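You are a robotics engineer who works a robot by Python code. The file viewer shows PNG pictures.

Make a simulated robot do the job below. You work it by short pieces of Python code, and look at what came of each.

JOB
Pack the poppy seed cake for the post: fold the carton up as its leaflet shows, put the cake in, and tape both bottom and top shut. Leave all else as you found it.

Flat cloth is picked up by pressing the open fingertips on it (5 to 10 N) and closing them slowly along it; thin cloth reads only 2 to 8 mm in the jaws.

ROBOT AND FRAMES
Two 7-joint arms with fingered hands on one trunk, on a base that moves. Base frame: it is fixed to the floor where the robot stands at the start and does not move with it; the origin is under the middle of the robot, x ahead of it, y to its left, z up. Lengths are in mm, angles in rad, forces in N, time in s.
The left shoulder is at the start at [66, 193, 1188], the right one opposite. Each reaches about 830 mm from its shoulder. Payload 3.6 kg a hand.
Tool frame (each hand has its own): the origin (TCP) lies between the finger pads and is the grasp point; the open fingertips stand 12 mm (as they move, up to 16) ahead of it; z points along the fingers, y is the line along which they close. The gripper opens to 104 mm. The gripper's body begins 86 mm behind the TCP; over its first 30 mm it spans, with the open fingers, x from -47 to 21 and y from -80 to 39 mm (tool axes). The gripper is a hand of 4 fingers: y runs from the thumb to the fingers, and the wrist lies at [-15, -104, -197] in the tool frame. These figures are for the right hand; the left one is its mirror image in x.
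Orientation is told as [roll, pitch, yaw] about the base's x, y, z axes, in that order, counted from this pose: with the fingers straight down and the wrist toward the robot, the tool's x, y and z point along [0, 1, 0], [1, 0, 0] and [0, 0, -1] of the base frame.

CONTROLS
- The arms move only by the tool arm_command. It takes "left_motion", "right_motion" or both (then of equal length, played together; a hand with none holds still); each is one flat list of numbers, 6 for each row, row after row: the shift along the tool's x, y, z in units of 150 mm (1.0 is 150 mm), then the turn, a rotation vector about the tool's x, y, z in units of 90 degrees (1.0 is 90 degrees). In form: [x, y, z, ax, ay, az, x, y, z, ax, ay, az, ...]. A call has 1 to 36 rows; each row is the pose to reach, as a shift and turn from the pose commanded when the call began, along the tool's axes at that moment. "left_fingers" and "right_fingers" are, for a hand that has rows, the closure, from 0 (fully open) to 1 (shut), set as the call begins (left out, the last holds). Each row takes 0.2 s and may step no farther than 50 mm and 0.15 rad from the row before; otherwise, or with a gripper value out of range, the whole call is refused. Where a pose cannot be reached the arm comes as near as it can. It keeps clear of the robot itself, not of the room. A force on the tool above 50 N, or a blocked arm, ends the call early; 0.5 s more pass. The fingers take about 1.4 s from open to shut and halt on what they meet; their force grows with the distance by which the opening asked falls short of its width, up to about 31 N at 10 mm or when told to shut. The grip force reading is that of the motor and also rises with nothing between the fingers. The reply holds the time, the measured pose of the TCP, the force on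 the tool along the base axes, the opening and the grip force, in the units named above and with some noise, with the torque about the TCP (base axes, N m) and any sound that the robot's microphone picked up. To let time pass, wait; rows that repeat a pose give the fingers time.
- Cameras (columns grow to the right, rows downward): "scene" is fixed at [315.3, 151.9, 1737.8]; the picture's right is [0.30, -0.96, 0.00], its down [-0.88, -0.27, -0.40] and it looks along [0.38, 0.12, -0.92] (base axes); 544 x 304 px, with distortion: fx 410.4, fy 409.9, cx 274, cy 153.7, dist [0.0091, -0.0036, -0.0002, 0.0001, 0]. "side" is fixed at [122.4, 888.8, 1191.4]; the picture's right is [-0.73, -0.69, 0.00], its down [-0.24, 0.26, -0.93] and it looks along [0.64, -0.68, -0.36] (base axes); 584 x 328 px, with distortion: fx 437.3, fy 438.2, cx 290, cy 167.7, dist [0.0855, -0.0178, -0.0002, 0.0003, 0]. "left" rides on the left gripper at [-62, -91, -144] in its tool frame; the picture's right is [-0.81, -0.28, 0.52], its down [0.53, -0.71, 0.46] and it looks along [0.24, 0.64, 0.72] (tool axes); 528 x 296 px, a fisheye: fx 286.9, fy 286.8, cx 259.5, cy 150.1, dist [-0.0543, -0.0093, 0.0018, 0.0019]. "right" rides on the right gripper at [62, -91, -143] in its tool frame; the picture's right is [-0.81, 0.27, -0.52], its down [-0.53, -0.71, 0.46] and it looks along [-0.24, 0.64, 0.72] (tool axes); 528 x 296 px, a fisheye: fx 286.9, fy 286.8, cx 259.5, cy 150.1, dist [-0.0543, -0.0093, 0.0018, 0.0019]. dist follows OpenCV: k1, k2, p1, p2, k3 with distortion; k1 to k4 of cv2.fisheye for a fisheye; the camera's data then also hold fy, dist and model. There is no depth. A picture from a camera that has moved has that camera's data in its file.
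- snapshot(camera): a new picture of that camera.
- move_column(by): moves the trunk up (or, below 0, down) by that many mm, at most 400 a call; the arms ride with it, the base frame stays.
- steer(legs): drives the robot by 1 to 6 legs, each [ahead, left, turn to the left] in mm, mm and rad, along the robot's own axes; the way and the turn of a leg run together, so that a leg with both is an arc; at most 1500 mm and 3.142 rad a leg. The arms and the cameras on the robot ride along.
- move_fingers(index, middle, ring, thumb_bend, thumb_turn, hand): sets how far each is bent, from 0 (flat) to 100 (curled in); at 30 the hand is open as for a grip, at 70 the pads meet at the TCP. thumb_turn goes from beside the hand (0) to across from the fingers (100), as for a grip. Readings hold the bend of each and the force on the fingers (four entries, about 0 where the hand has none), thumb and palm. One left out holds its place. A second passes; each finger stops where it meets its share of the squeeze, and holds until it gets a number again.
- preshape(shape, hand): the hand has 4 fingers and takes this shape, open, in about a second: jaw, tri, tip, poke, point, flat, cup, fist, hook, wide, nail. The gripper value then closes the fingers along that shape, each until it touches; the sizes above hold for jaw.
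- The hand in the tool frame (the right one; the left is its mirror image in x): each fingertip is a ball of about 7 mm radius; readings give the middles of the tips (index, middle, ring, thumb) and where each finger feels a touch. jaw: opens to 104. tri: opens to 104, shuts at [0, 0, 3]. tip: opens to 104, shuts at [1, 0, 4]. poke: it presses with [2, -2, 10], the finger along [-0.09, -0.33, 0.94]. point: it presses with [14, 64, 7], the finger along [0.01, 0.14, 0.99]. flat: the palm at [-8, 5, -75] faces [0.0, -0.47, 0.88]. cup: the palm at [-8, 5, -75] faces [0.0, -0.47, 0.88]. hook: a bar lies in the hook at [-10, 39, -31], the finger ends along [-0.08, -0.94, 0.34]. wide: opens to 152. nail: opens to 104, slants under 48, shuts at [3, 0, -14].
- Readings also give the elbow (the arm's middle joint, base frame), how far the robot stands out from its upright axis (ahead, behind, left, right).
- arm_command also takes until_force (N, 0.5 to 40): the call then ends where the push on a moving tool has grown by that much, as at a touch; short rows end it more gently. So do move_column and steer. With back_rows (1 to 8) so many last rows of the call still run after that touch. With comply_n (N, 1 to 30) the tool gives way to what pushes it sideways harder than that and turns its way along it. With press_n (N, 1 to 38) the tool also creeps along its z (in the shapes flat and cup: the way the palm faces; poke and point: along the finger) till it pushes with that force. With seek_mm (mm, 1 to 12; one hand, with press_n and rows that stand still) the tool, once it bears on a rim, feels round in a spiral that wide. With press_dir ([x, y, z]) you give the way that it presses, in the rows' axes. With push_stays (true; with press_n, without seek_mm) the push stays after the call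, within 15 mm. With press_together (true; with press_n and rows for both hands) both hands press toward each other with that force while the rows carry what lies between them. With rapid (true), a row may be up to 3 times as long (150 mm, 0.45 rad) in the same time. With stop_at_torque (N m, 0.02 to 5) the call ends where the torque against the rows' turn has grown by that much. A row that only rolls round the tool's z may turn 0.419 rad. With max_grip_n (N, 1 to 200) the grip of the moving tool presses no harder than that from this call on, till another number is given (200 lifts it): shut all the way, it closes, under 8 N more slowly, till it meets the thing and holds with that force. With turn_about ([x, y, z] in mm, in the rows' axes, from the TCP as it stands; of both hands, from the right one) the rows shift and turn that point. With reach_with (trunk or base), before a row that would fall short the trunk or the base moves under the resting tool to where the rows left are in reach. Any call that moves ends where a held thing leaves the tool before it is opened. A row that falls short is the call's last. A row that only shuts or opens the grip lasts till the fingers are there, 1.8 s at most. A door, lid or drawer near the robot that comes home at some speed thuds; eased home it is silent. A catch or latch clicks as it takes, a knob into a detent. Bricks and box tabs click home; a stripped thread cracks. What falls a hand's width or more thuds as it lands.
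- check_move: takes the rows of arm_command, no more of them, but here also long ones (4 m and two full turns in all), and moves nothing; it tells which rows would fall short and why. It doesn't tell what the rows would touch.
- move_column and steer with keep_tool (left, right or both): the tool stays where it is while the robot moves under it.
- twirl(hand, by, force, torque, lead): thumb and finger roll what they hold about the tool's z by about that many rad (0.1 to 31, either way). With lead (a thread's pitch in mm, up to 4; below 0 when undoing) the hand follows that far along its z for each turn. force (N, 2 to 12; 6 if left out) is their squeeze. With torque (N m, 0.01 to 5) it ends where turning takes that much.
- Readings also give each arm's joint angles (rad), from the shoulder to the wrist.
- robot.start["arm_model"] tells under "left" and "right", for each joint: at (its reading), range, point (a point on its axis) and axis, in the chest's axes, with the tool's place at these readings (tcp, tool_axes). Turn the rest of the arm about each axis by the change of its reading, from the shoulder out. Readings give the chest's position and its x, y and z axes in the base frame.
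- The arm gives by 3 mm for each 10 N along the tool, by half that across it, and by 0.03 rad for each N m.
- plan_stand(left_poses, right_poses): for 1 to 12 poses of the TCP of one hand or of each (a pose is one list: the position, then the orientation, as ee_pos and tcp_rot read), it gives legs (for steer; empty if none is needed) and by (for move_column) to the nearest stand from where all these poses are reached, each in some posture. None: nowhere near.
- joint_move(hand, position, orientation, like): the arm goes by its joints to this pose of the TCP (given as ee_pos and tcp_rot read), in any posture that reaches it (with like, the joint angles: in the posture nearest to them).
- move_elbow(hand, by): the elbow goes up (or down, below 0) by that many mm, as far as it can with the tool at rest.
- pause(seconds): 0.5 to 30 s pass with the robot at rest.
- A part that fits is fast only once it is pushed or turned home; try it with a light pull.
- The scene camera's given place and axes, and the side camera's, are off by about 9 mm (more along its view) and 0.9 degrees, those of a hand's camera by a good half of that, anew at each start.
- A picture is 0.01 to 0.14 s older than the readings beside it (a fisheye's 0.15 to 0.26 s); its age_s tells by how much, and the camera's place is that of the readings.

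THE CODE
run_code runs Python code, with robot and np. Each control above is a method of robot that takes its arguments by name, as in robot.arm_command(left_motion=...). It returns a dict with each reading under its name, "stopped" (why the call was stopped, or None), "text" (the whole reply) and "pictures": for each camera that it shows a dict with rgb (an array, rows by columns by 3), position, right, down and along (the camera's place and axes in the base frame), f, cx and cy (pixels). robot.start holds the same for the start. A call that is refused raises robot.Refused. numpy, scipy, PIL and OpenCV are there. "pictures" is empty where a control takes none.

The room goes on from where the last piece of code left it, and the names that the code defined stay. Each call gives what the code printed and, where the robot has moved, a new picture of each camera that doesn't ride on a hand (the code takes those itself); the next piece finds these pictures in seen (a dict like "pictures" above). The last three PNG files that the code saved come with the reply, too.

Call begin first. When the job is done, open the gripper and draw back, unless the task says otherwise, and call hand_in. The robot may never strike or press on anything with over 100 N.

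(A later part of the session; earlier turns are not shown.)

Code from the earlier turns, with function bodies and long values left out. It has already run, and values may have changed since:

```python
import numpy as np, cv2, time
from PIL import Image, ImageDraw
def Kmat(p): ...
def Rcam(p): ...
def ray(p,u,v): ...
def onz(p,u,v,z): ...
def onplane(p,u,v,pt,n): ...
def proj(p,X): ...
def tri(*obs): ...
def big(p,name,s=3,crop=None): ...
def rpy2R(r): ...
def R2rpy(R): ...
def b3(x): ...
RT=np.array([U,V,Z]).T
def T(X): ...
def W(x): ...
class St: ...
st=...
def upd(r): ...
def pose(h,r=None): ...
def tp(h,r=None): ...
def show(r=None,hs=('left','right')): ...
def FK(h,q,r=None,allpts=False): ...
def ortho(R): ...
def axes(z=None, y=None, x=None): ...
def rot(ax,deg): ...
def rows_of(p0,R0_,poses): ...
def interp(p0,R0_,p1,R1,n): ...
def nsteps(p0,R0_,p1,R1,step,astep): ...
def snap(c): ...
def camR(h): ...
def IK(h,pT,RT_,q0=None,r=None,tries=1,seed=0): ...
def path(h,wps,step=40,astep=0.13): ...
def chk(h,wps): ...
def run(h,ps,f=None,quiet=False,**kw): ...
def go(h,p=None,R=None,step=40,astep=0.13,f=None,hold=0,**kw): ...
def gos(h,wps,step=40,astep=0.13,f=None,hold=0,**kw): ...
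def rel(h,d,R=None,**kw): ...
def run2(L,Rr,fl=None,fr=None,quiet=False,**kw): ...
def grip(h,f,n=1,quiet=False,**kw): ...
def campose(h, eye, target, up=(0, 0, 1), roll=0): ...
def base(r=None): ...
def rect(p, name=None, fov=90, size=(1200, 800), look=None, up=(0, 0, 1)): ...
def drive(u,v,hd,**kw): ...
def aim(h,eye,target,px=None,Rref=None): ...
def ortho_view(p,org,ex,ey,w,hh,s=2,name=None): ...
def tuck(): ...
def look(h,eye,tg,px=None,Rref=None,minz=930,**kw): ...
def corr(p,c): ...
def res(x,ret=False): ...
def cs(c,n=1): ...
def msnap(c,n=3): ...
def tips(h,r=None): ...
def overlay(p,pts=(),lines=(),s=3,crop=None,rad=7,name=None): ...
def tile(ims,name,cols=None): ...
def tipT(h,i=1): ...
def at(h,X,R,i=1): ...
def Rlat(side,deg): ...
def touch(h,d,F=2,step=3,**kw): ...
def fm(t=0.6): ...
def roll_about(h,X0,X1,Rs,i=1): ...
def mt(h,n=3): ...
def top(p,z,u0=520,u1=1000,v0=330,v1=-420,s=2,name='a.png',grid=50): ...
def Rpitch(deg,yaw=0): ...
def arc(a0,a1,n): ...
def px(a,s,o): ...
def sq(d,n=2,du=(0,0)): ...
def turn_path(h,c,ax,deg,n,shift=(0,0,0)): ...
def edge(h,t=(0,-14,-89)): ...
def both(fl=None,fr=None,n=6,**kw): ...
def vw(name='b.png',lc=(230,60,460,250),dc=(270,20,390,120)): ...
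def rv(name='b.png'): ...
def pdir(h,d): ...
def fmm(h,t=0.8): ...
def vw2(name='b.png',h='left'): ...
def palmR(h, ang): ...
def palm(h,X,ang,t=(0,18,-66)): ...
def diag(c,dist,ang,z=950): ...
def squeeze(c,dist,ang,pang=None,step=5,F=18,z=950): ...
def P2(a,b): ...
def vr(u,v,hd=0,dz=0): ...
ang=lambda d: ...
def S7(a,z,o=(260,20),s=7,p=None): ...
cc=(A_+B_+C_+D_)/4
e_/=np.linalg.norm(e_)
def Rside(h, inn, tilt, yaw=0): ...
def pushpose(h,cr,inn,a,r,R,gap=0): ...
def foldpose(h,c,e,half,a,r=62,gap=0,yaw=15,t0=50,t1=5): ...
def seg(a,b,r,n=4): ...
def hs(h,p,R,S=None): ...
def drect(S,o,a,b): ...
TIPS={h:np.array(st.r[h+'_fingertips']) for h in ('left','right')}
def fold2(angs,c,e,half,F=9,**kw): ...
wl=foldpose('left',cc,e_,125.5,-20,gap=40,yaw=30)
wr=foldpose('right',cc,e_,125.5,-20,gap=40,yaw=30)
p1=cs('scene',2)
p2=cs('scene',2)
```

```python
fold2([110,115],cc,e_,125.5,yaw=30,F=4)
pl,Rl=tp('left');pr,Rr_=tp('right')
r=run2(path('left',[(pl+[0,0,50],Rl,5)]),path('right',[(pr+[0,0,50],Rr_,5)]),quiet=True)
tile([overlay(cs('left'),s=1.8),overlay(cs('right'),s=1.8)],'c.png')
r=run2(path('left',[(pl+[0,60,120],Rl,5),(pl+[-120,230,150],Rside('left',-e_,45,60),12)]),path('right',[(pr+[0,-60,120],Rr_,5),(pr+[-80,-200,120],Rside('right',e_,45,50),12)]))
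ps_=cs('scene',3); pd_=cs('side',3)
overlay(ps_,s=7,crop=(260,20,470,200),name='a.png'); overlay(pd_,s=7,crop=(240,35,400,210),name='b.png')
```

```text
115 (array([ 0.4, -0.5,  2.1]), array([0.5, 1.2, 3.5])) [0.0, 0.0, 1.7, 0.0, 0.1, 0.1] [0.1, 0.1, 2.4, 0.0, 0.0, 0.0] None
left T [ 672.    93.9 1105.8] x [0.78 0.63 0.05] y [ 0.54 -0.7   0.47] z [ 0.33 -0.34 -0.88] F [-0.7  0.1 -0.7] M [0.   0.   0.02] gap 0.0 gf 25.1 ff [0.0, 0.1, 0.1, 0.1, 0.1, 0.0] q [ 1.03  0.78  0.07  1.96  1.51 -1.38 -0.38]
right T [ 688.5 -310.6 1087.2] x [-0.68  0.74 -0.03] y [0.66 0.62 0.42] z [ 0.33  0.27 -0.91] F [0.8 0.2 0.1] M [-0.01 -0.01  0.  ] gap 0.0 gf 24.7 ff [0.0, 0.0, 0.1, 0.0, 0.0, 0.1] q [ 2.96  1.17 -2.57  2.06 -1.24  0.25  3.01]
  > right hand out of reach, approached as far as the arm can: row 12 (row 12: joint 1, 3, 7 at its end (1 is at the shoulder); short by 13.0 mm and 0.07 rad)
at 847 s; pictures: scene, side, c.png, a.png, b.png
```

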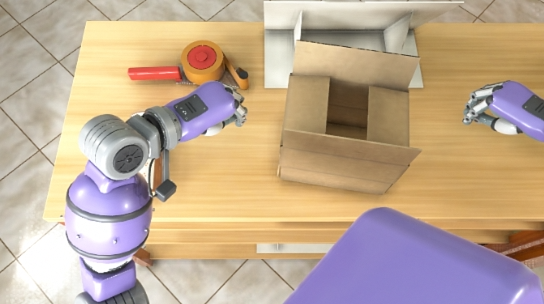

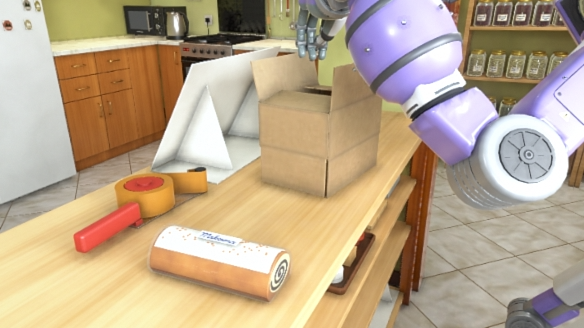

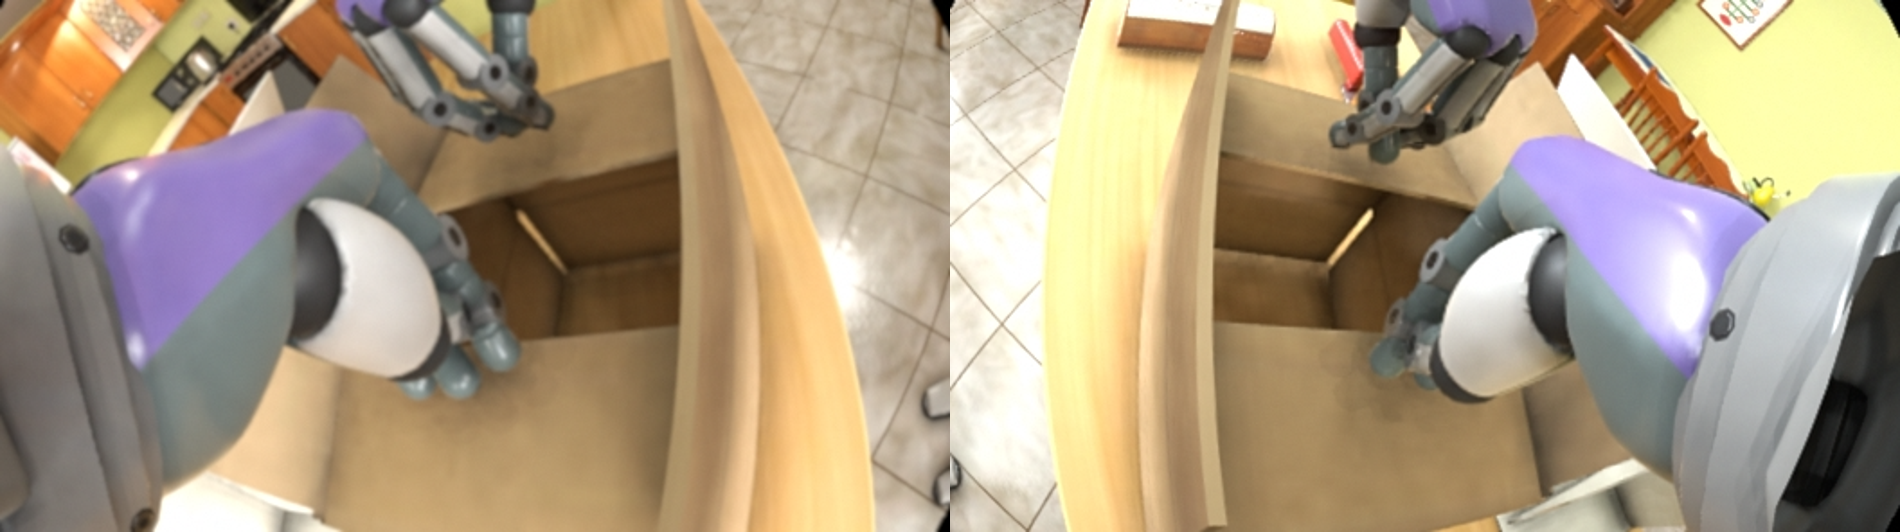

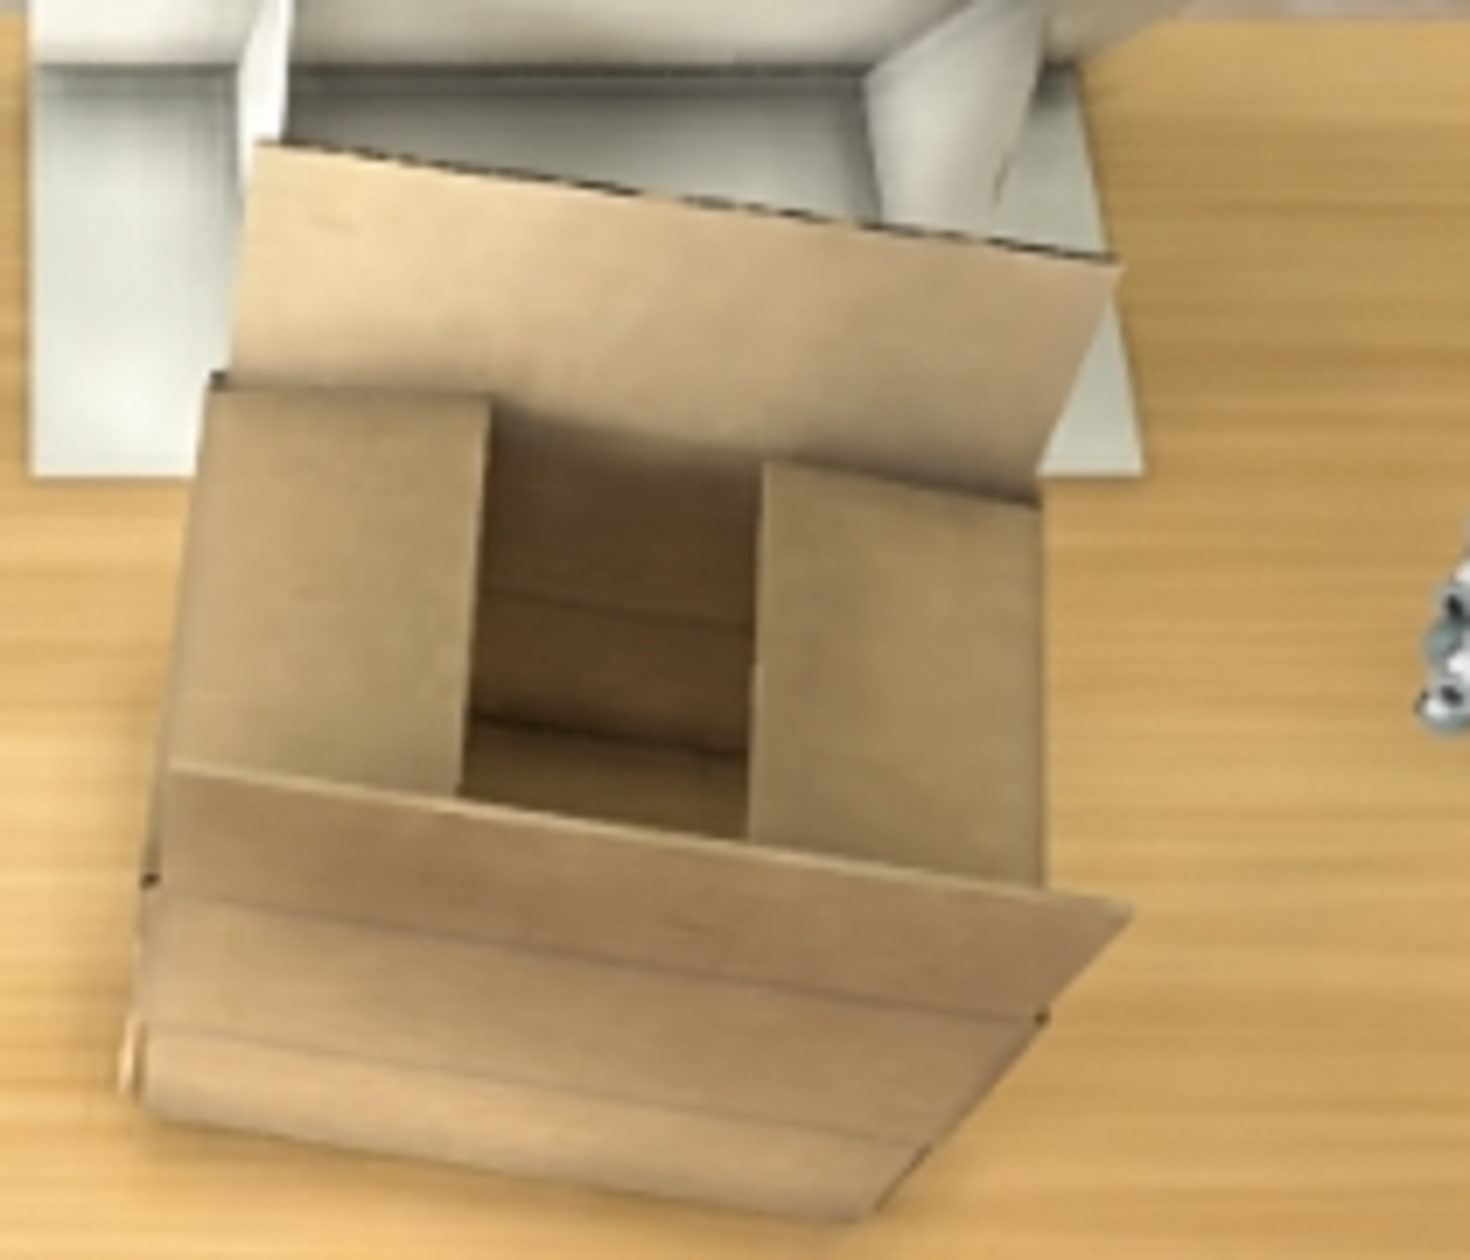

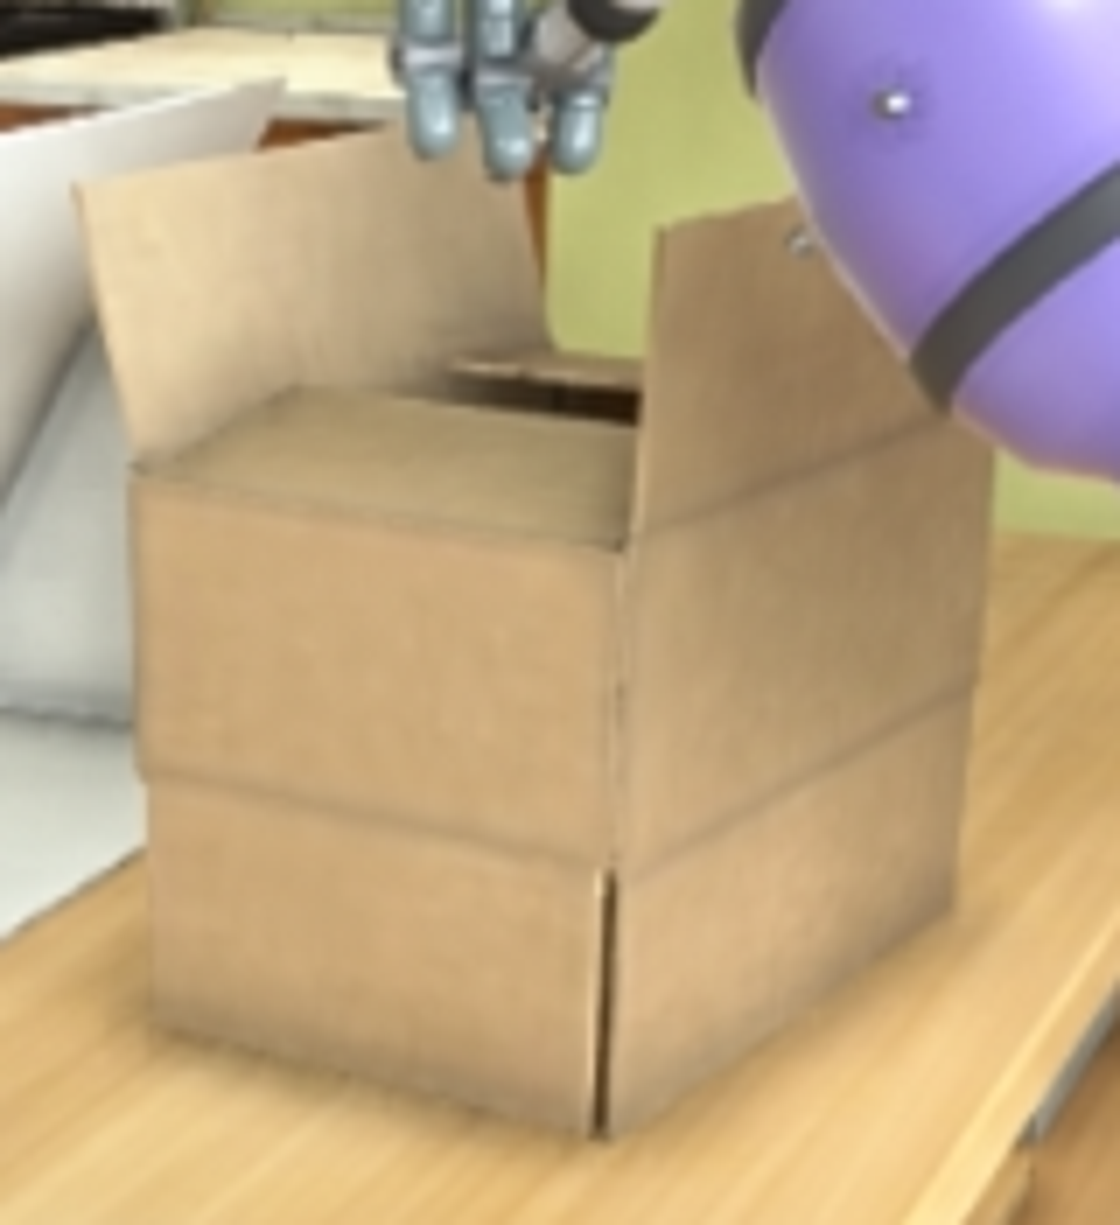

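```python
print(T(st.r['right_elbow']),T(st.r['left_elbow']))
drive(0,-60,0)
r=upd(robot.move_elbow(hand='right',by=-300)); show(); print(T(st.r['right_elbow']))
def jm(h,p,R,like=None):
    a=dict(hand=h,position=[float(x) for x in W(p)],orientation=[float(x) for x in R2rpy(RT@R)])
    if like is not None: a['like']=[float(x) for x in like]
    r=upd(robot.joint_move(**a)); show(r,(h,)); return r
# right hand with tool x toward the side camera
dS=T(pd_['position'])-np.array([500,50,1100]); dS/=np.linalg.norm(dS); print(T(pd_['position']),dS)
```

```text
[ 336.467 -597.259 1286.2  ] [ 365.034  287.442 1019.4  ]
base (array([  4.191, -60.954]), -0.0007000000000000339) None
left T [ 512.1  160.5 1106.4] x [0.78 0.63 0.05] y [ 0.54 -0.7   0.47] z [ 0.33 -0.34 -0.88] F [-0.5  0.5  0. ] M [-0.01  0.01  0.01] gap 0.0 gf 24.8 ff [0.1, 0.1, 0.1, 0.0, 0.0, 0.0] q [ 1.04  0.78  0.07  1.96  1.51 -1.39 -0.38]
right T [ 526.9 -246.8 1088.8] x [-0.67  0.74 -0.02] y [0.66 0.62 0.42] z [ 0.33  0.27 -0.91] F [ 0.5 -0.8  0.3] M [-0.01  0.01 -0.03] gap 0.0 gf 25.1 ff [0.0, 0.1, 0.1, 0.0, 0.1, 0.1] q [ 2.96  1.17 -2.57  2.06 -1.24  0.25  3.01]
[ 169.223 -533.543 1286.4  ]
[ 377.097  807.637 1195.744] [-0.159  0.98   0.124]
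at 850 s; pictures: scene, side
```

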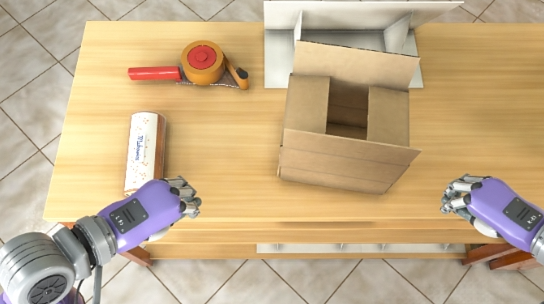

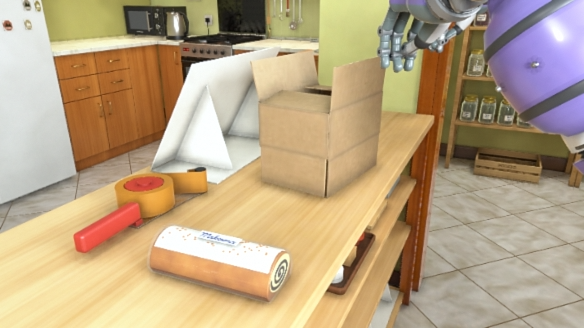

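```python
p,R=tp('right'); 
def jpath_check(h,q1,n=12):
    q0=np.array(st.r[h+'_joint angles']); P=np.array([T(FK(h,q0+(np.array(q1)-q0)*k/n)[0]) for k in range(n+1)]); return P.min(0).round(0),P.max(0).round(0)
p1=p+[-20,0,30]
e,q1=IK('right',p1,R,q0=[2.7,1.1,-2.4,2.06,1.9,-0.25,-0.13])[0]; print(e,q1,jpath_check('right',q1))
jm('right',p1,R,q1)
r=upd(robot.move_elbow(hand='right',by=-300)); show(); print(T(st.r['right_elbow']))
```

```text
0.0 [ 2.937  1.288 -2.374  2.12   1.788 -0.44  -0.013] (array([ 507., -261., 1090.]), array([ 563., -221., 1171.]))
right T [ 506.8 -246.5 1118.6] x [-0.67  0.74 -0.02] y [0.66 0.61 0.43] z [ 0.33  0.27 -0.9 ] F [-0.3  0.3  0.3] M [ 0.01 -0.04  0.03] gap 0.0 gf 24.7 ff [0.0, 0.0, 0.0, 0.0, 0.0, 0.0] q [ 2.84  1.31 -2.25  2.12  1.76 -0.48  0.01]
left T [ 512.4  160.6 1106.2] x [0.78 0.63 0.05] y [ 0.54 -0.7   0.47] z [ 0.33 -0.34 -0.88] F [-0.4  0.4 -0.5] M [ 0.   -0.02  0.02] gap 0.0 gf 24.8 ff [0.1, 0.0, 0.0, 0.1, 0.0, 0.0] q [ 1.04  0.78  0.07  1.96  1.51 -1.39 -0.38]
right T [ 507.4 -247.5 1118.4] x [-0.67  0.74 -0.02] y [0.66 0.61 0.43] z [ 0.33  0.27 -0.9 ] F [ 0.1 -0.3  0.3] M [0.02 0.02 0.  ] gap 0.0 gf 24.7 ff [0.1, 0.1, 0.1, 0.0, 0.0, 0.1] q [ 1.12  0.88 -0.11  2.12  1.35 -1.3  -0.01]
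[ 212.507 -489.666 1049.6  ]
at 859 s; pictures: scene, side
```

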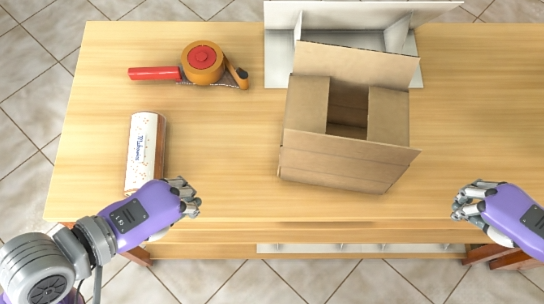

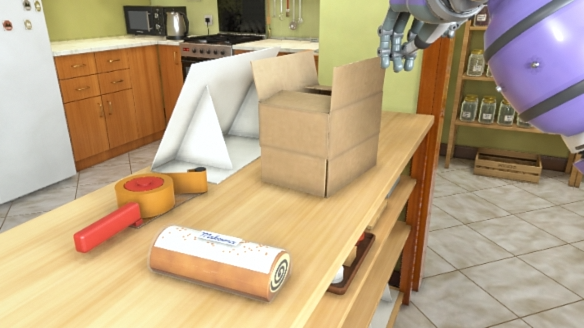

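```python
C0=T(pd_['position']); al=T(pd_['along']); X=C0+al*330
x_=-al; y_=np.array([1,0,0.3]); y_-=x_*(y_@x_); y_/=np.linalg.norm(y_); Rv=np.array([x_,y_,np.cross(x_,y_)]).T
pv=X-Rv@np.array([15,15,-40.]); print(pv,chk('left',[(pv,Rv)]))
go('left',pv,Rv,f=0)
def prof(lbl):
    p=cs('side'); P,R=tp('left'); s=3
    im=Image.fromarray(ortho_view(p,P+R@np.array([28,-80,-130.]),R[:,1],R[:,2],200,160,s)); d=ImageDraw.Draw(im)
    for y in range(-80,121,20):
        for z in range(-120,31,20):
            x,yy=(y+80)*s,(z+130)*s; d.line([x-2,yy,x+2,yy],fill=(255,0,0)); d.line([x,yy-2,x,yy+2],fill=(255,0,0))
        d.text(((y+80)*s,2),str(y),fill=(255,0,0))
    for z in range(-120,31,20): d.text((2,(z+130)*s-5),str(z),fill=(255,0,0))
    d.text((300,460),lbl,fill=(0,0,255)); print(lbl,st.r['left_bend'],st.r['left_fingertips'],st.r['left_finger_gap']); return im
ims=[]
upd(robot.preshape(shape='hook',hand='left')); grip('left',0,n=5,quiet=True); ims.append(prof('hook0'))
for f in (0.35,0.7,1): grip('left',f,n=7,quiet=True); ims.append(prof('hook%s'%f))
upd(robot.preshape(shape='cup',hand='left')); grip('left',0,n=7,quiet=True); ims.append(prof('cup0'))
grip('left',1,n=9,quiet=True); ims.append(prof('cup1'))
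tile(ims,'a.png',3)
```

```text
[ 514.766  534.035 1031.309] ['every row is in reach']
left T [ 515.7  533.3 1030. ] x [-0.41  0.84  0.36] y [0.88 0.25 0.41] z [ 0.26  0.48 -0.84] F [-0.4  0.1 -0.3] M [-0.01 -0.01  0.01] gap 99.2 gf 0.0 ff [0.0, 0.0, 0.1, 0.1, 0.1, 0.1] q [ 0.64  0.87  0.4   1.79  0.35 -1.18  0.05]
hook0 [59.0, 53.0, 58.0, 76.0, 13.0] [[-7.4, 33.4, -17.3], [9.4, 37.4, -9.7], [27.8, 31.0, -15.5], [-48.9, 49.0, -42.2]] 40.0
hook0.35 [76.0, 74.0, 75.0, 76.0, 13.0] [[-6.6, 16.1, -26.8], [10.2, 18.0, -22.2], [27.4, 14.0, -26.7], [-48.9, 49.0, -42.2]] 26.1
hook0.7 [86.0, 84.0, 85.0, 76.0, 13.0] [[-6.4, 7.2, -40.6], [10.1, 8.1, -37.2], [26.7, 2.9, -42.8], [-50.7, 48.2, -41.5]] 12.0
hook1 [100.0, 100.0, 100.0, 81.0, 13.0] [[-7.7, 1.9, -60.0], [10.1, 2.2, -59.0], [26.9, -0.9, -62.9], [-39.1, 53.2, -43.9]] 0.0
cup0 [0.0, 0.0, 0.0, 78.0, 24.0] [[-19.3, 98.0, -27.0], [9.5, 109.0, -22.1], [38.3, 100.9, -27.6], [-53.9, 40.6, -34.9]] 60.2
cup1 [72.0, 65.0, 71.0, 78.0, 16.0] [[-6.9, 11.3, -5.2], [10.4, 15.4, 2.2], [28.2, 9.1, -5.4], [-47.0, 43.9, -35.7]] 0.0
at 887 s; pictures: scene, side, a.png
```

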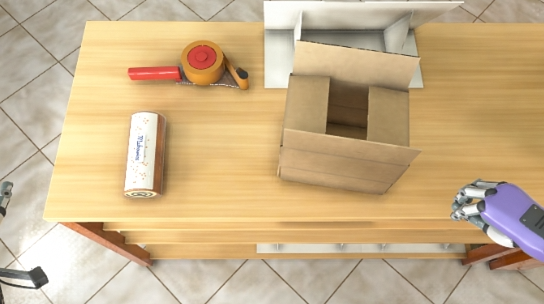

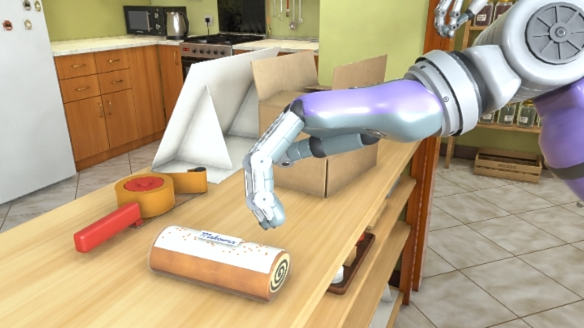

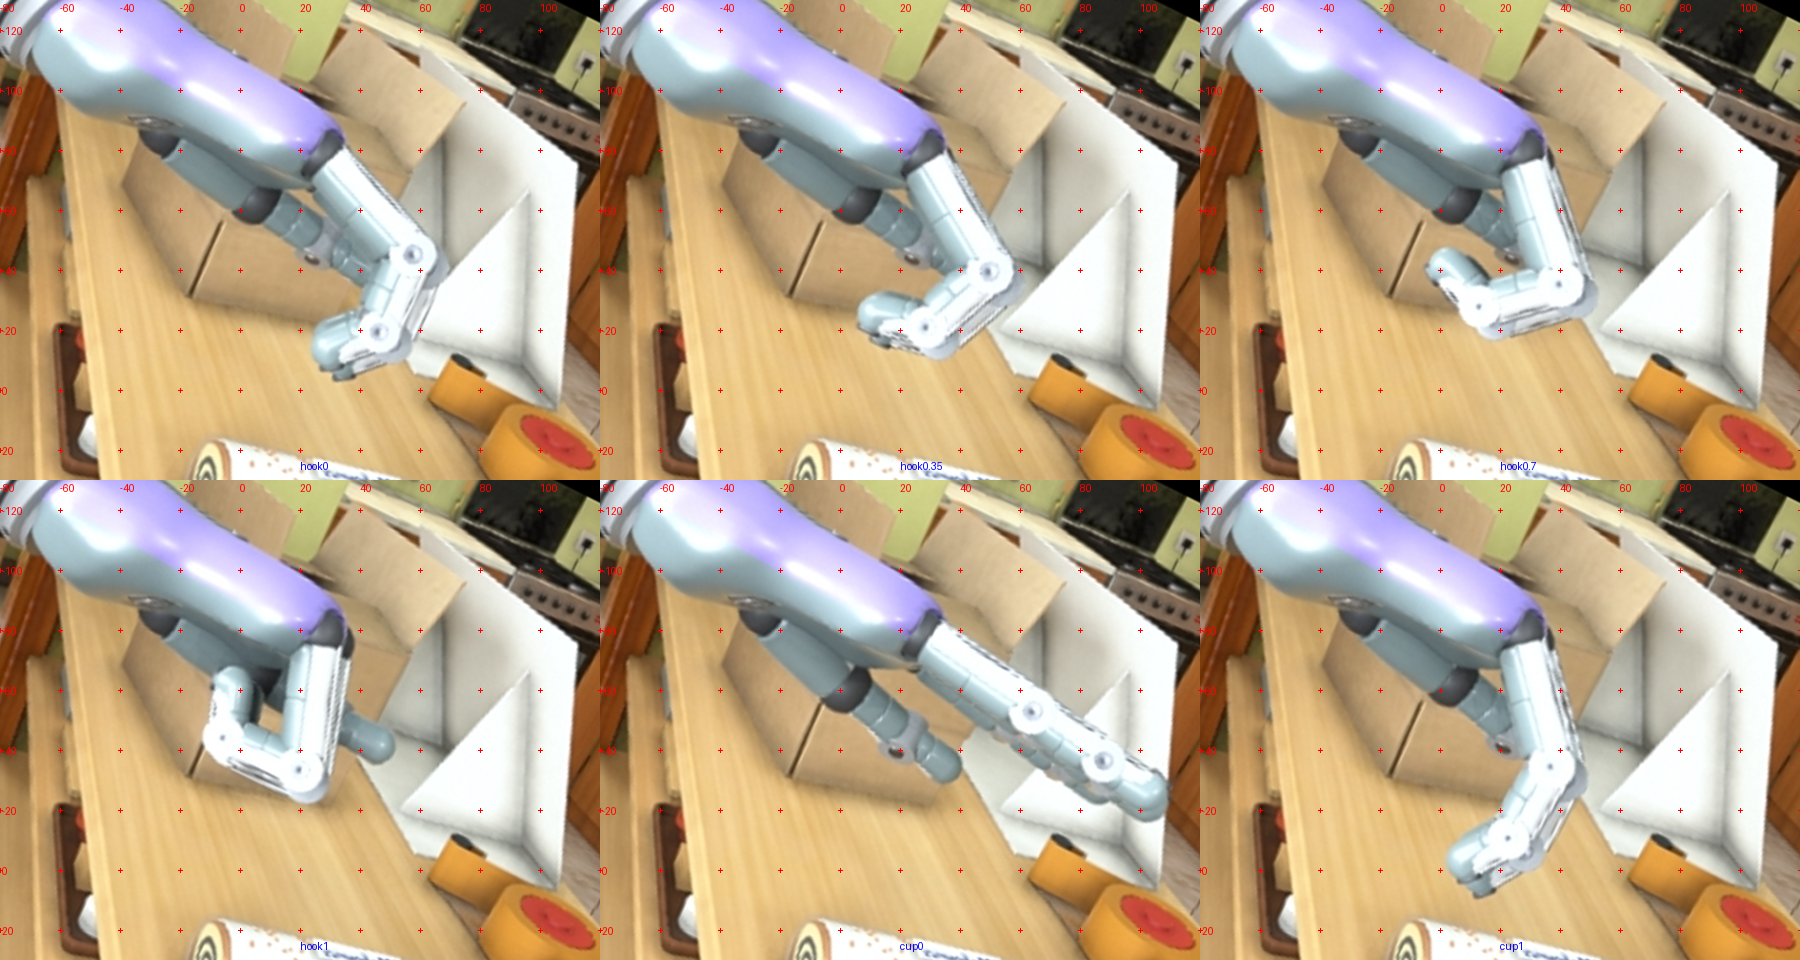

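```python
upd(robot.preshape(shape='jaw',hand='left'))
go('left',(400,200,1120),Rpitch(45,-20),quiet=True)
tuck()
for u,v,dz in ((230,380,0),(200,380,0),(260,380,0)):
    r=vr(u,v,0,dz)
    for pit in (0,15):
        R=Rpitch(pit,10); e,q=IK('right',(983,216,835),R,q0=[1.4,0.1,-1.1,1.0,0.6,-1.2,0.8],r=r)[0]
        print(u,v,pit,e,q.round(2),T(FK('right',q,r,True)[2][3]).round(0))
```

```text
left T [ 432.4  262.5 1100.4] x [0.19 0.98 0.05] y [ 0.74 -0.17  0.65] z [ 0.65 -0.08 -0.76] F [-0.2  0.1  0.3] M [ 0.01 -0.    0.03] gap 99.1 gf 0.1 ff [0.0, 0.0, 0.0, 0.0, 0.0, 0.0] q [ 0.62  0.38  0.76  2.51  1.01 -1.52 -0.18]
right T [ 564.9 -209.6 1078.5] x [-0.09  0.99 -0.13] y [0.46 0.16 0.87] z [ 0.88  0.02 -0.47] F [-0.1  0.3  0. ] M [-0.03 -0.05 -0.03] gap 0.0 gf 25.5 ff [0.0, 0.0, 0.1, 0.0, 0.0, 0.0] q [ 0.61  0.26 -0.18  2.31 -0.12 -0.71  0.23]
[580.0, 260.0, 437.0, 330.0]
230 380 0 5.7 [ 1.71  0.08 -0.87  0.19  0.95 -0.72 -0.15] [ 595.  185. 1107.]
230 380 15 0.0 [ 1.49  0.35 -1.01  0.8   0.73 -0.57  0.31] [ 560.  103. 1047.]
200 380 0 28.3 [ 1.71  0.08 -0.93  0.19  0.98 -0.64 -0.12] [ 565.  186. 1105.]
200 380 15 0.8 [ 1.65  0.09 -0.82  0.2   1.03 -0.42 -0.28] [ 560.  180. 1089.]
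260 380 0 0.0 [ 1.55  0.29 -0.93  0.73  0.82 -0.89  0.17] [ 602.  119. 1063.]
260 380 15 0.0 [ 1.39  0.45 -0.95  1.06  0.59 -0.67  0.44] [ 566.   73. 1027.]
at 896 s; pictures: scene, side
```

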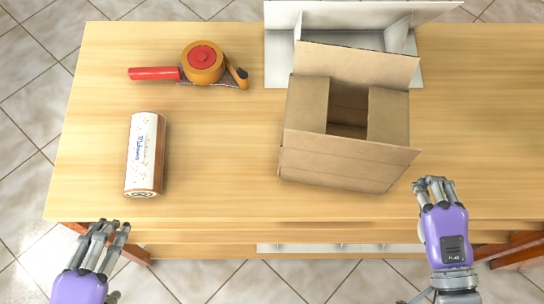

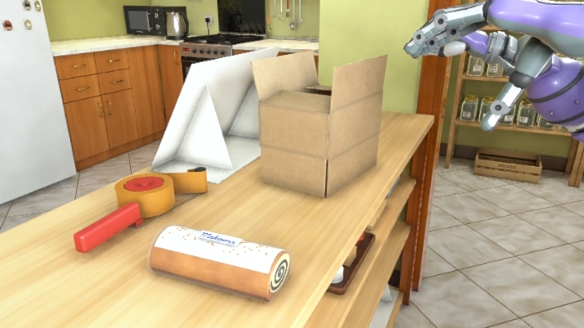

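```python
go('left',(545,90,1130),Rpitch(60,-10),quiet=True)
r=upd(robot.move_elbow(hand='left',by=-100)); print(T(st.r['left_elbow']),st.r['stands out'])
upd(robot.preshape(shape='wide',hand='right')); grip('right',0,n=3,quiet=True)
go('right',(540,-220,1120),Rpitch(50,5),quiet=True)
drive(4,350,0); drive(215,350,0); r=upd(robot.move_column(by=-90)); show(); print(T(st.r['chest position']),st.r['stands out'],st.r['right_fingertips'])
print(chk('right',[((983,216,940),Rpitch(10,10)),((983,216,835),Rpitch(5,10))]))
```

```text
[138.234 262.071 912.2  ] [580.0, 260.0, 430.0, 330.0]
base (array([ -0.461, 350.772]), -0.0027000000000000357) None
base (array([213.101, 348.207]), -0.0027000000000000357) None
left T [660.5 665.4 980.7] x [0.19 0.98 0.03] y [ 0.78 -0.17  0.6 ] z [ 0.59 -0.09 -0.8 ] F [-0.3 -0.3 -0.3] M [ 0.04 -0.01  0.02] gap 99.1 gf 0.0 ff [0.1, 0.0, 0.0, 0.0, 0.1, 0.1] q [ 0.38  0.64  0.7   2.51  1.02 -1.18  0.04]
right T [ 755.3  191.4 1030.5] x [-0.08  1.   -0.  ] y [0.64 0.05 0.77] z [ 0.77  0.06 -0.64] F [-0.2  0.7 -0.4] M [-0.04  0.03 -0.03] gap 151.6 gf 0.1 ff [0.1, 0.0, 0.1, 0.1, 0.0, 0.1] q [ 0.9   0.23 -0.1   2.51  0.07 -1.28  0.23]
[ 279.479  350.303 1110.   ] [595.0, 278.0, 469.0, 319.0] [[6.1, 83.4, -15.0], [-10.4, 82.9, -13.4], [-27.5, 84.3, -17.2], [-0.3, -84.4, -15.2]]
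['every row is in reach']
at 910 s; pictures: scene, side
```

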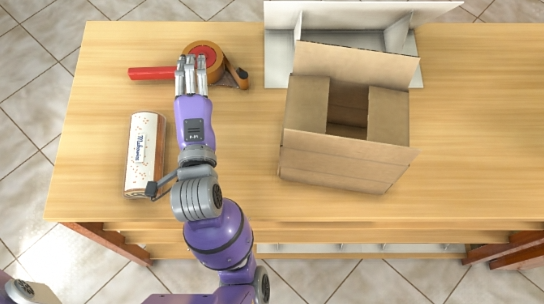

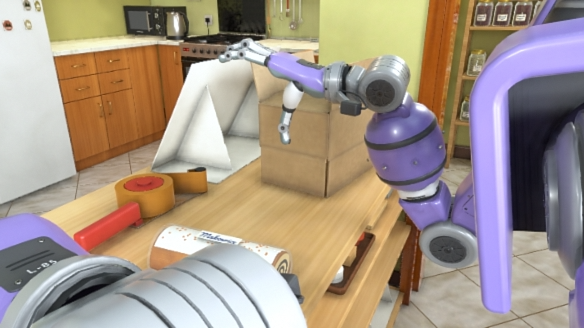

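```python
_run=run; _run2=run2
def warn(r):
    for l in r['text'].split('\n'):
        if any(w in l.lower() for w in ('out of reach','short by','thud','click','heard','sound','crack','rip','tear')): print('  !!',l)
    if r['stopped']: print('  !! stopped:',r['stopped'])
def run(h,ps,f=None,quiet=False,**kw):
    r=_run(h,ps,f,quiet,**kw)
    if quiet: warn(r)
    return r
def run2(L,Rr,fl=None,fr=None,quiet=False,**kw):
    r=_run2(L,Rr,fl,fr,quiet,**kw)
    if quiet: warn(r)
    return r
print(T(st.r['right_elbow']))
gos('right',[((880,200,1020),Rpitch(25,5)),((960,205,960),Rpitch(5,5))])
print(T(st.r['right_elbow']))
pr1=cs('right',3); overlay(pr1,s=3.5,name='a.png')
top(pr1,858,880,1080,420,60,4,'b.png',grid=20)
```

```text
[419.98   87.927 820.8  ]
right T [958.6 203.5 957.8] x [-0.09  1.    0.  ] y [0.99 0.09 0.09] z [ 0.09  0.01 -1.  ] F [-0.   0.2  0.2] M [ 0.02  0.04 -0.03] gap 151.6 gf 0.0 ff [0.0, 0.1, 0.0, 0.1, 0.1, 0.1] q [ 1.75  0.18 -0.4   1.07  0.38 -1.44  0.18]
[ 593.906  115.612 1007.7  ]
at 912 s; pictures: scene, side, a.png, b.png
```

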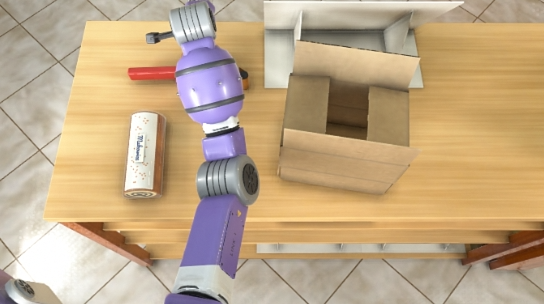

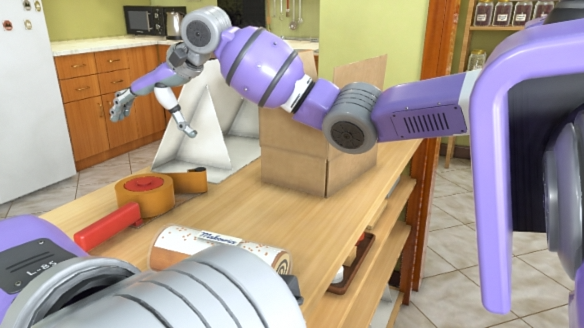

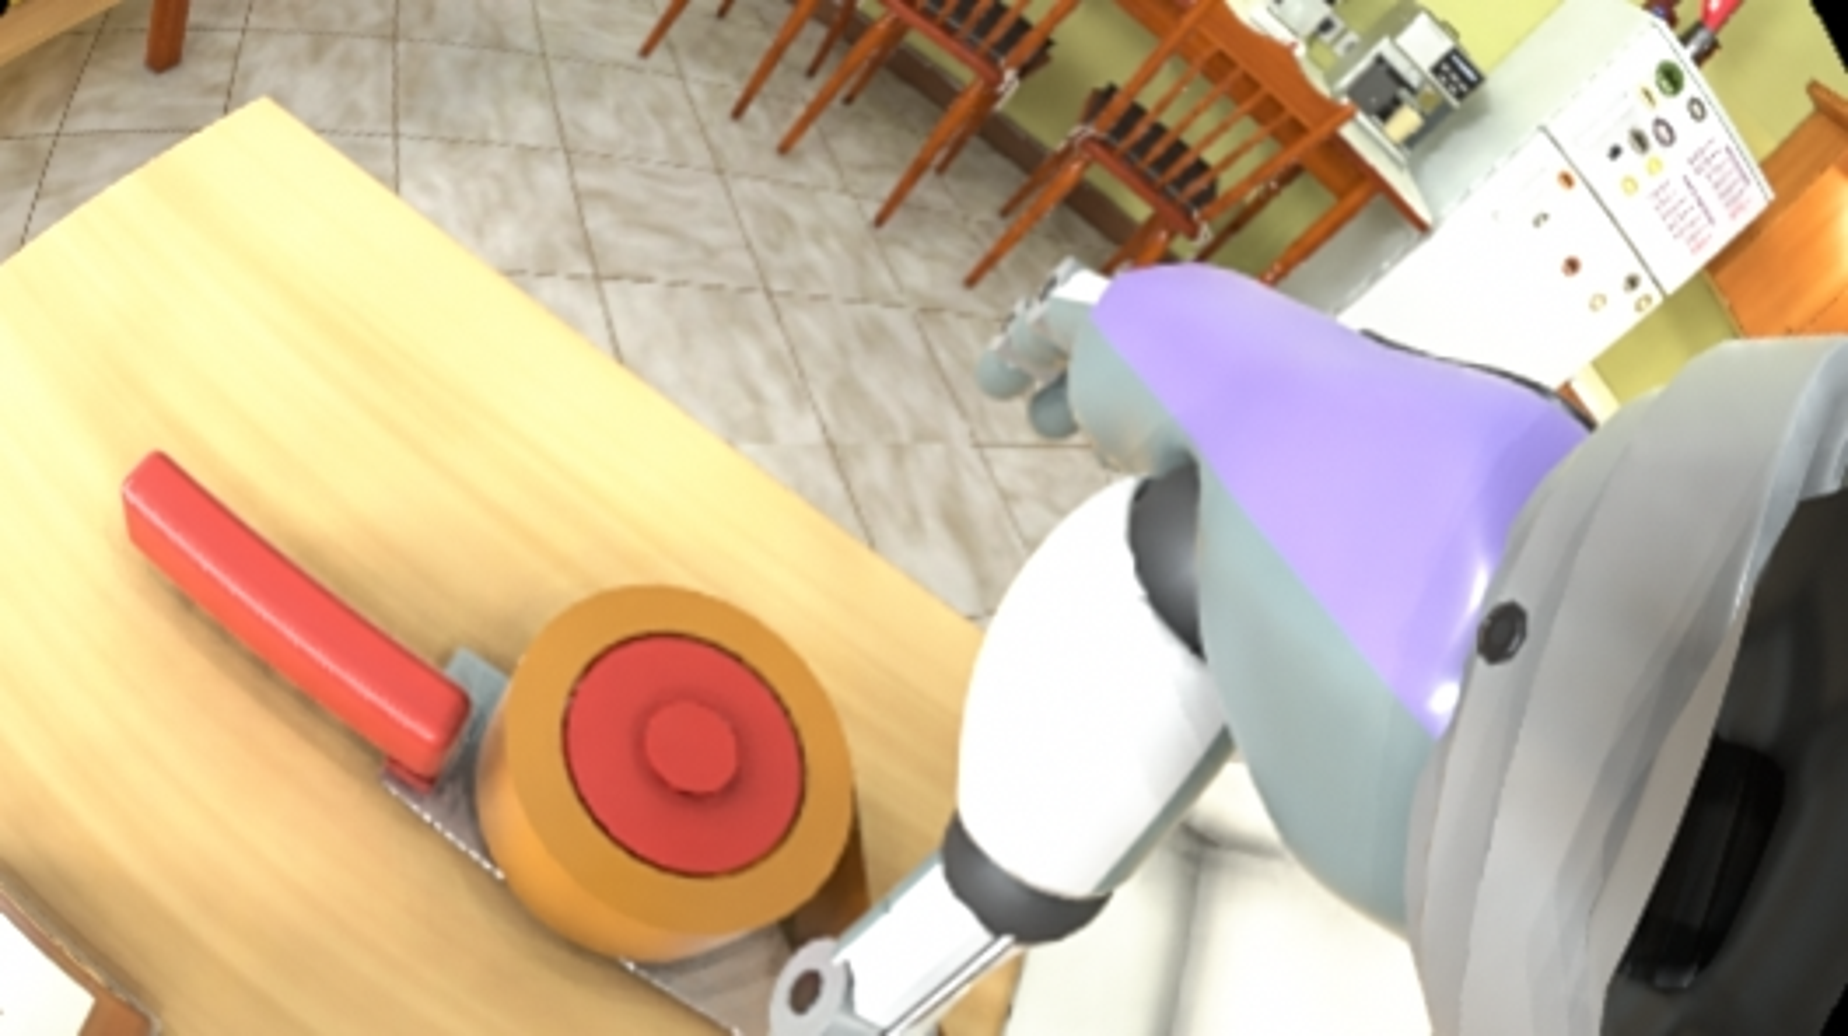

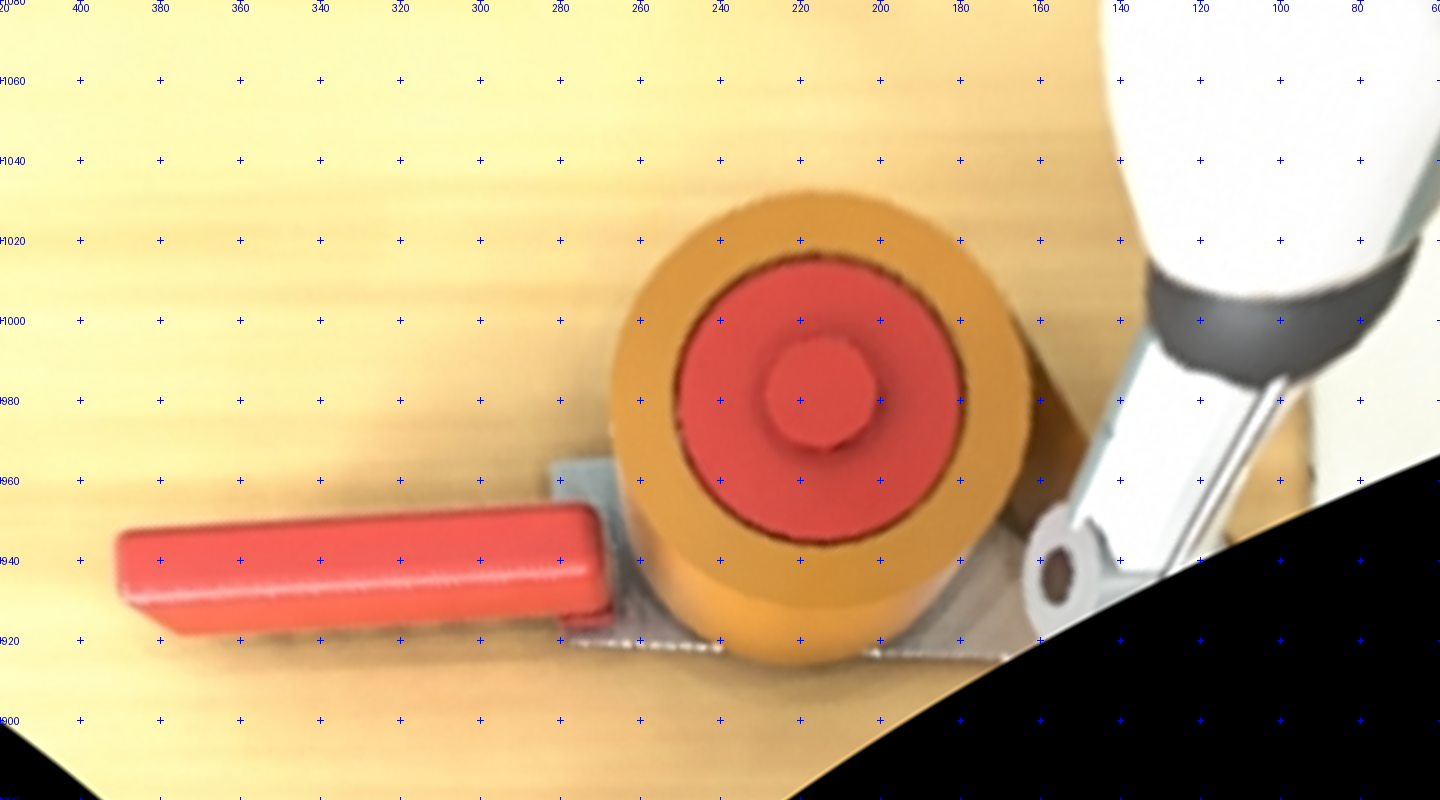

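```python
GUN0=dict(scene=cs('scene',1))
print(chk('right',[((980,220,900),Rpitch(0,0)),((980,220,833),Rpitch(0,0))]))
go('right',(980,220,890),Rpitch(0,0),step=20,quiet=True); f0=fmm('right',1.5); print(f0)
go('right',(980,220,833),Rpitch(0,0),step=8,until_force=3)
grip('right',1,n=9,max_grip_n=200); print(tips('right'))
GRIP0=tp('right')
pr1=cs('right',2); i1=top(pr1,858,880,1080,420,60,2.5,None,grid=20)
rel('right',(0,0,18),step=4); f1=fmm('right',2); print(f1)
pr2=cs('right',2); tile([overlay(pr1,s=1.8),overlay(pr2,s=1.8)],'a.png')
```

```text
['every row is in reach']
  !! left_gripper_force: 0.0
  !! right_gripper_force: 0.1
(array([-0.1,  0.3, -0.1]), array([ 0.  , -0.02, -0.02]), [0.0, 0.0, 0.1, 0.0, 0.0, 0.0])
right T [980.7 220.1 832.5] x [ 0.  1. -0.] y [ 1.   -0.   -0.01] z [-0.01 -0.   -1.  ] F [ 0.3 -0.4 -0.4] M [0.02 0.06 0.02] gap 151.6 gf 0.1 ff [0.1, 0.0, 0.0, 0.0, 0.1, 0.0] q [ 1.74  0.05 -0.44  0.66  0.28 -1.14  0.24]
right T [980.3 220.1 832.5] x [0.01 1.   0.  ] y [ 1.   -0.01 -0.  ] z [-0.  0. -1.] F [-1.  -1.4  1.5] M [-0.01 -0.05  0.01] gap 102.2 gf 31.0 ff [23.9, 14.8, 4.6, 0.0, 45.2, 0.0] q [ 1.73  0.06 -0.44  0.66  0.28 -1.14  0.25]
  > right_touch: [[6.6, 58.6, -20.7], [-10.9, 60.0, 1.7], [-27.6, 52.9, -21.7], [2.5, -46.0, -20.9]]
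[[1046.73   225.655  835.268]
 [1044.594  209.269  829.978]
 [1039.49   192.003  832.403]
 [ 926.871  220.858  830.767]]
right T [979.3 219.9 851.4] x [ 0.01  1.   -0.  ] y [ 1.   -0.01 -0.01] z [-0.01 -0.   -1.  ] F [-0.7  0.3 -3.8] M [-0.05 -0.02  0.01] gap 102.1 gf 31.5 ff [22.5, 14.8, 6.2, 0.0, 44.8, 0.1] q [ 1.75  0.06 -0.43  0.69  0.28 -1.19  0.25]
  > right_touch: [[7.2, 58.5, -20.5], [-10.6, 59.9, 1.9], [-27.0, 54.4, -21.3], [1.3, -45.8, -21.6]]
(array([ 0.5,  0.4, -4.1]), array([-0.05, -0.  , -0.02]), [22.2, 14.9, 7.1, 0.0, 45.6, 0.0])
at 926 s; pictures: scene, side, a.png
```

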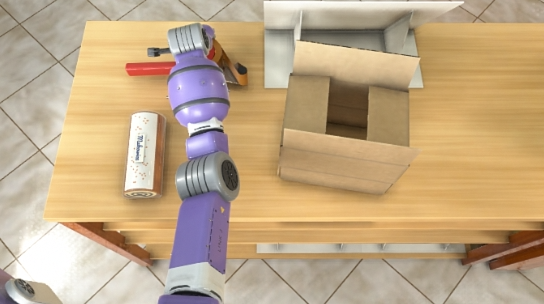

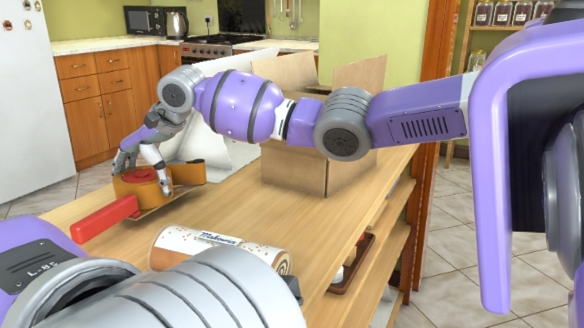

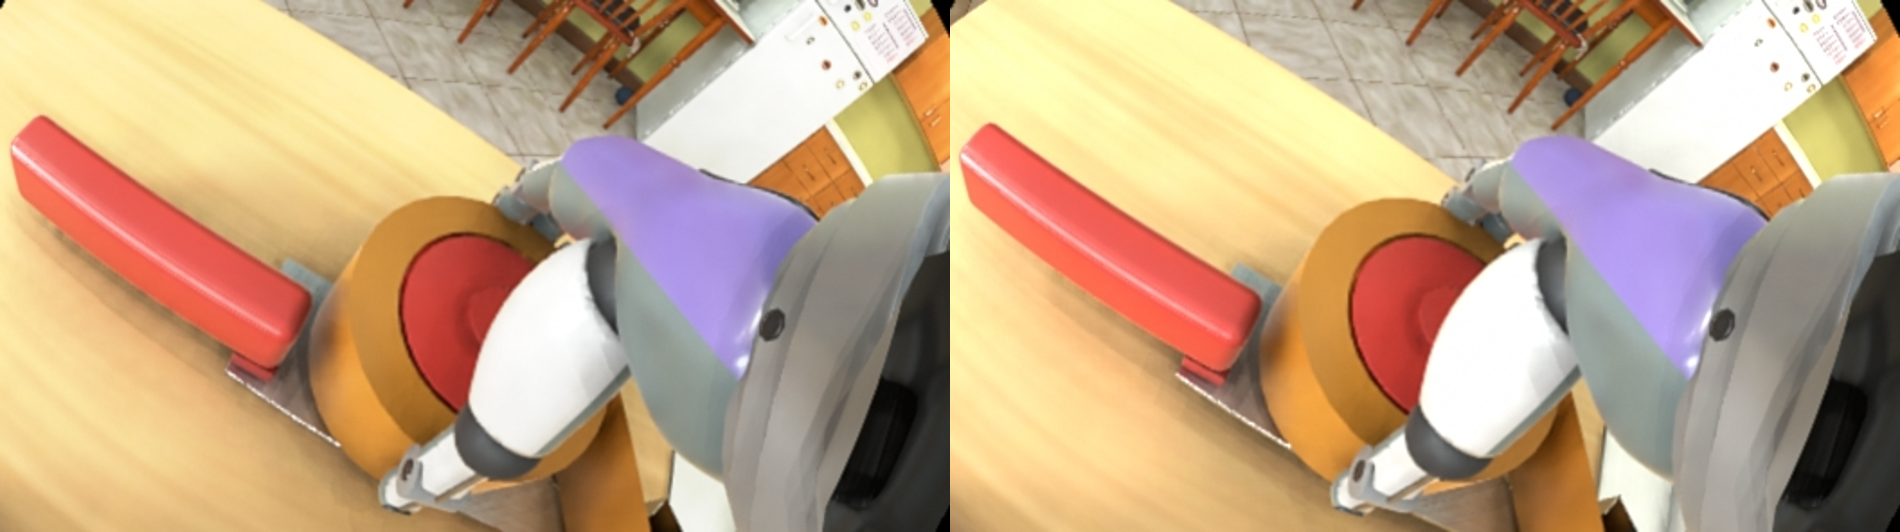

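```python
def warn(r):
    for l in r['text'].split('\n'):
        if 'gripper_force' in l: continue
        if any(w in l.lower() for w in ('out of reach','short by','thud','click','heard','sound','crack')): print('  !!',l)
    if r['stopped']: print('  !! stopped:',r['stopped'])
upd(robot.pause(seconds=4)); pr3=cs('right',2); print(st.r['right_touch'] if 'right_touch' in st.r else '')
gos('right',[((975,215,920),None),((850,190,930),None)],step=15)
pr4=cs('right',2)
print(chk('right',[((800,180,930),Rpitch(0,45)),((780,170,930),Rpitch(0,90))]))
tile([overlay(p,s=1.8) for p in (pr2,pr3,pr4)],'a.png',2)
```

```text
[[7.2, 58.7, -20.5], [-10.7, 59.9, 3.1], [-27.5, 53.9, -20.6], [2.1, -46.2, -20.8]]
right T [850.4 191.  930.4] x [ 0.  1. -0.] y [ 1. -0. -0.] z [-0.01 -0.   -1.  ] F [-0.3 -0.2 -4.4] M [-0.05 -0.    0.01] gap 101.3 gf 30.9 ff [19.2, 15.1, 6.9, 0.1, 42.3, 0.0] q [ 1.51  0.34 -0.42  1.64  0.42 -1.77  0.44]
  > right_touch: [[7.4, 58.8, -19.2], [-11.8, 59.4, 2.9], [-26.3, 54.0, -19.5], [2.2, -46.4, -20.4]]
['every row is in reach']
at 933 s; pictures: scene, side, a.png
```

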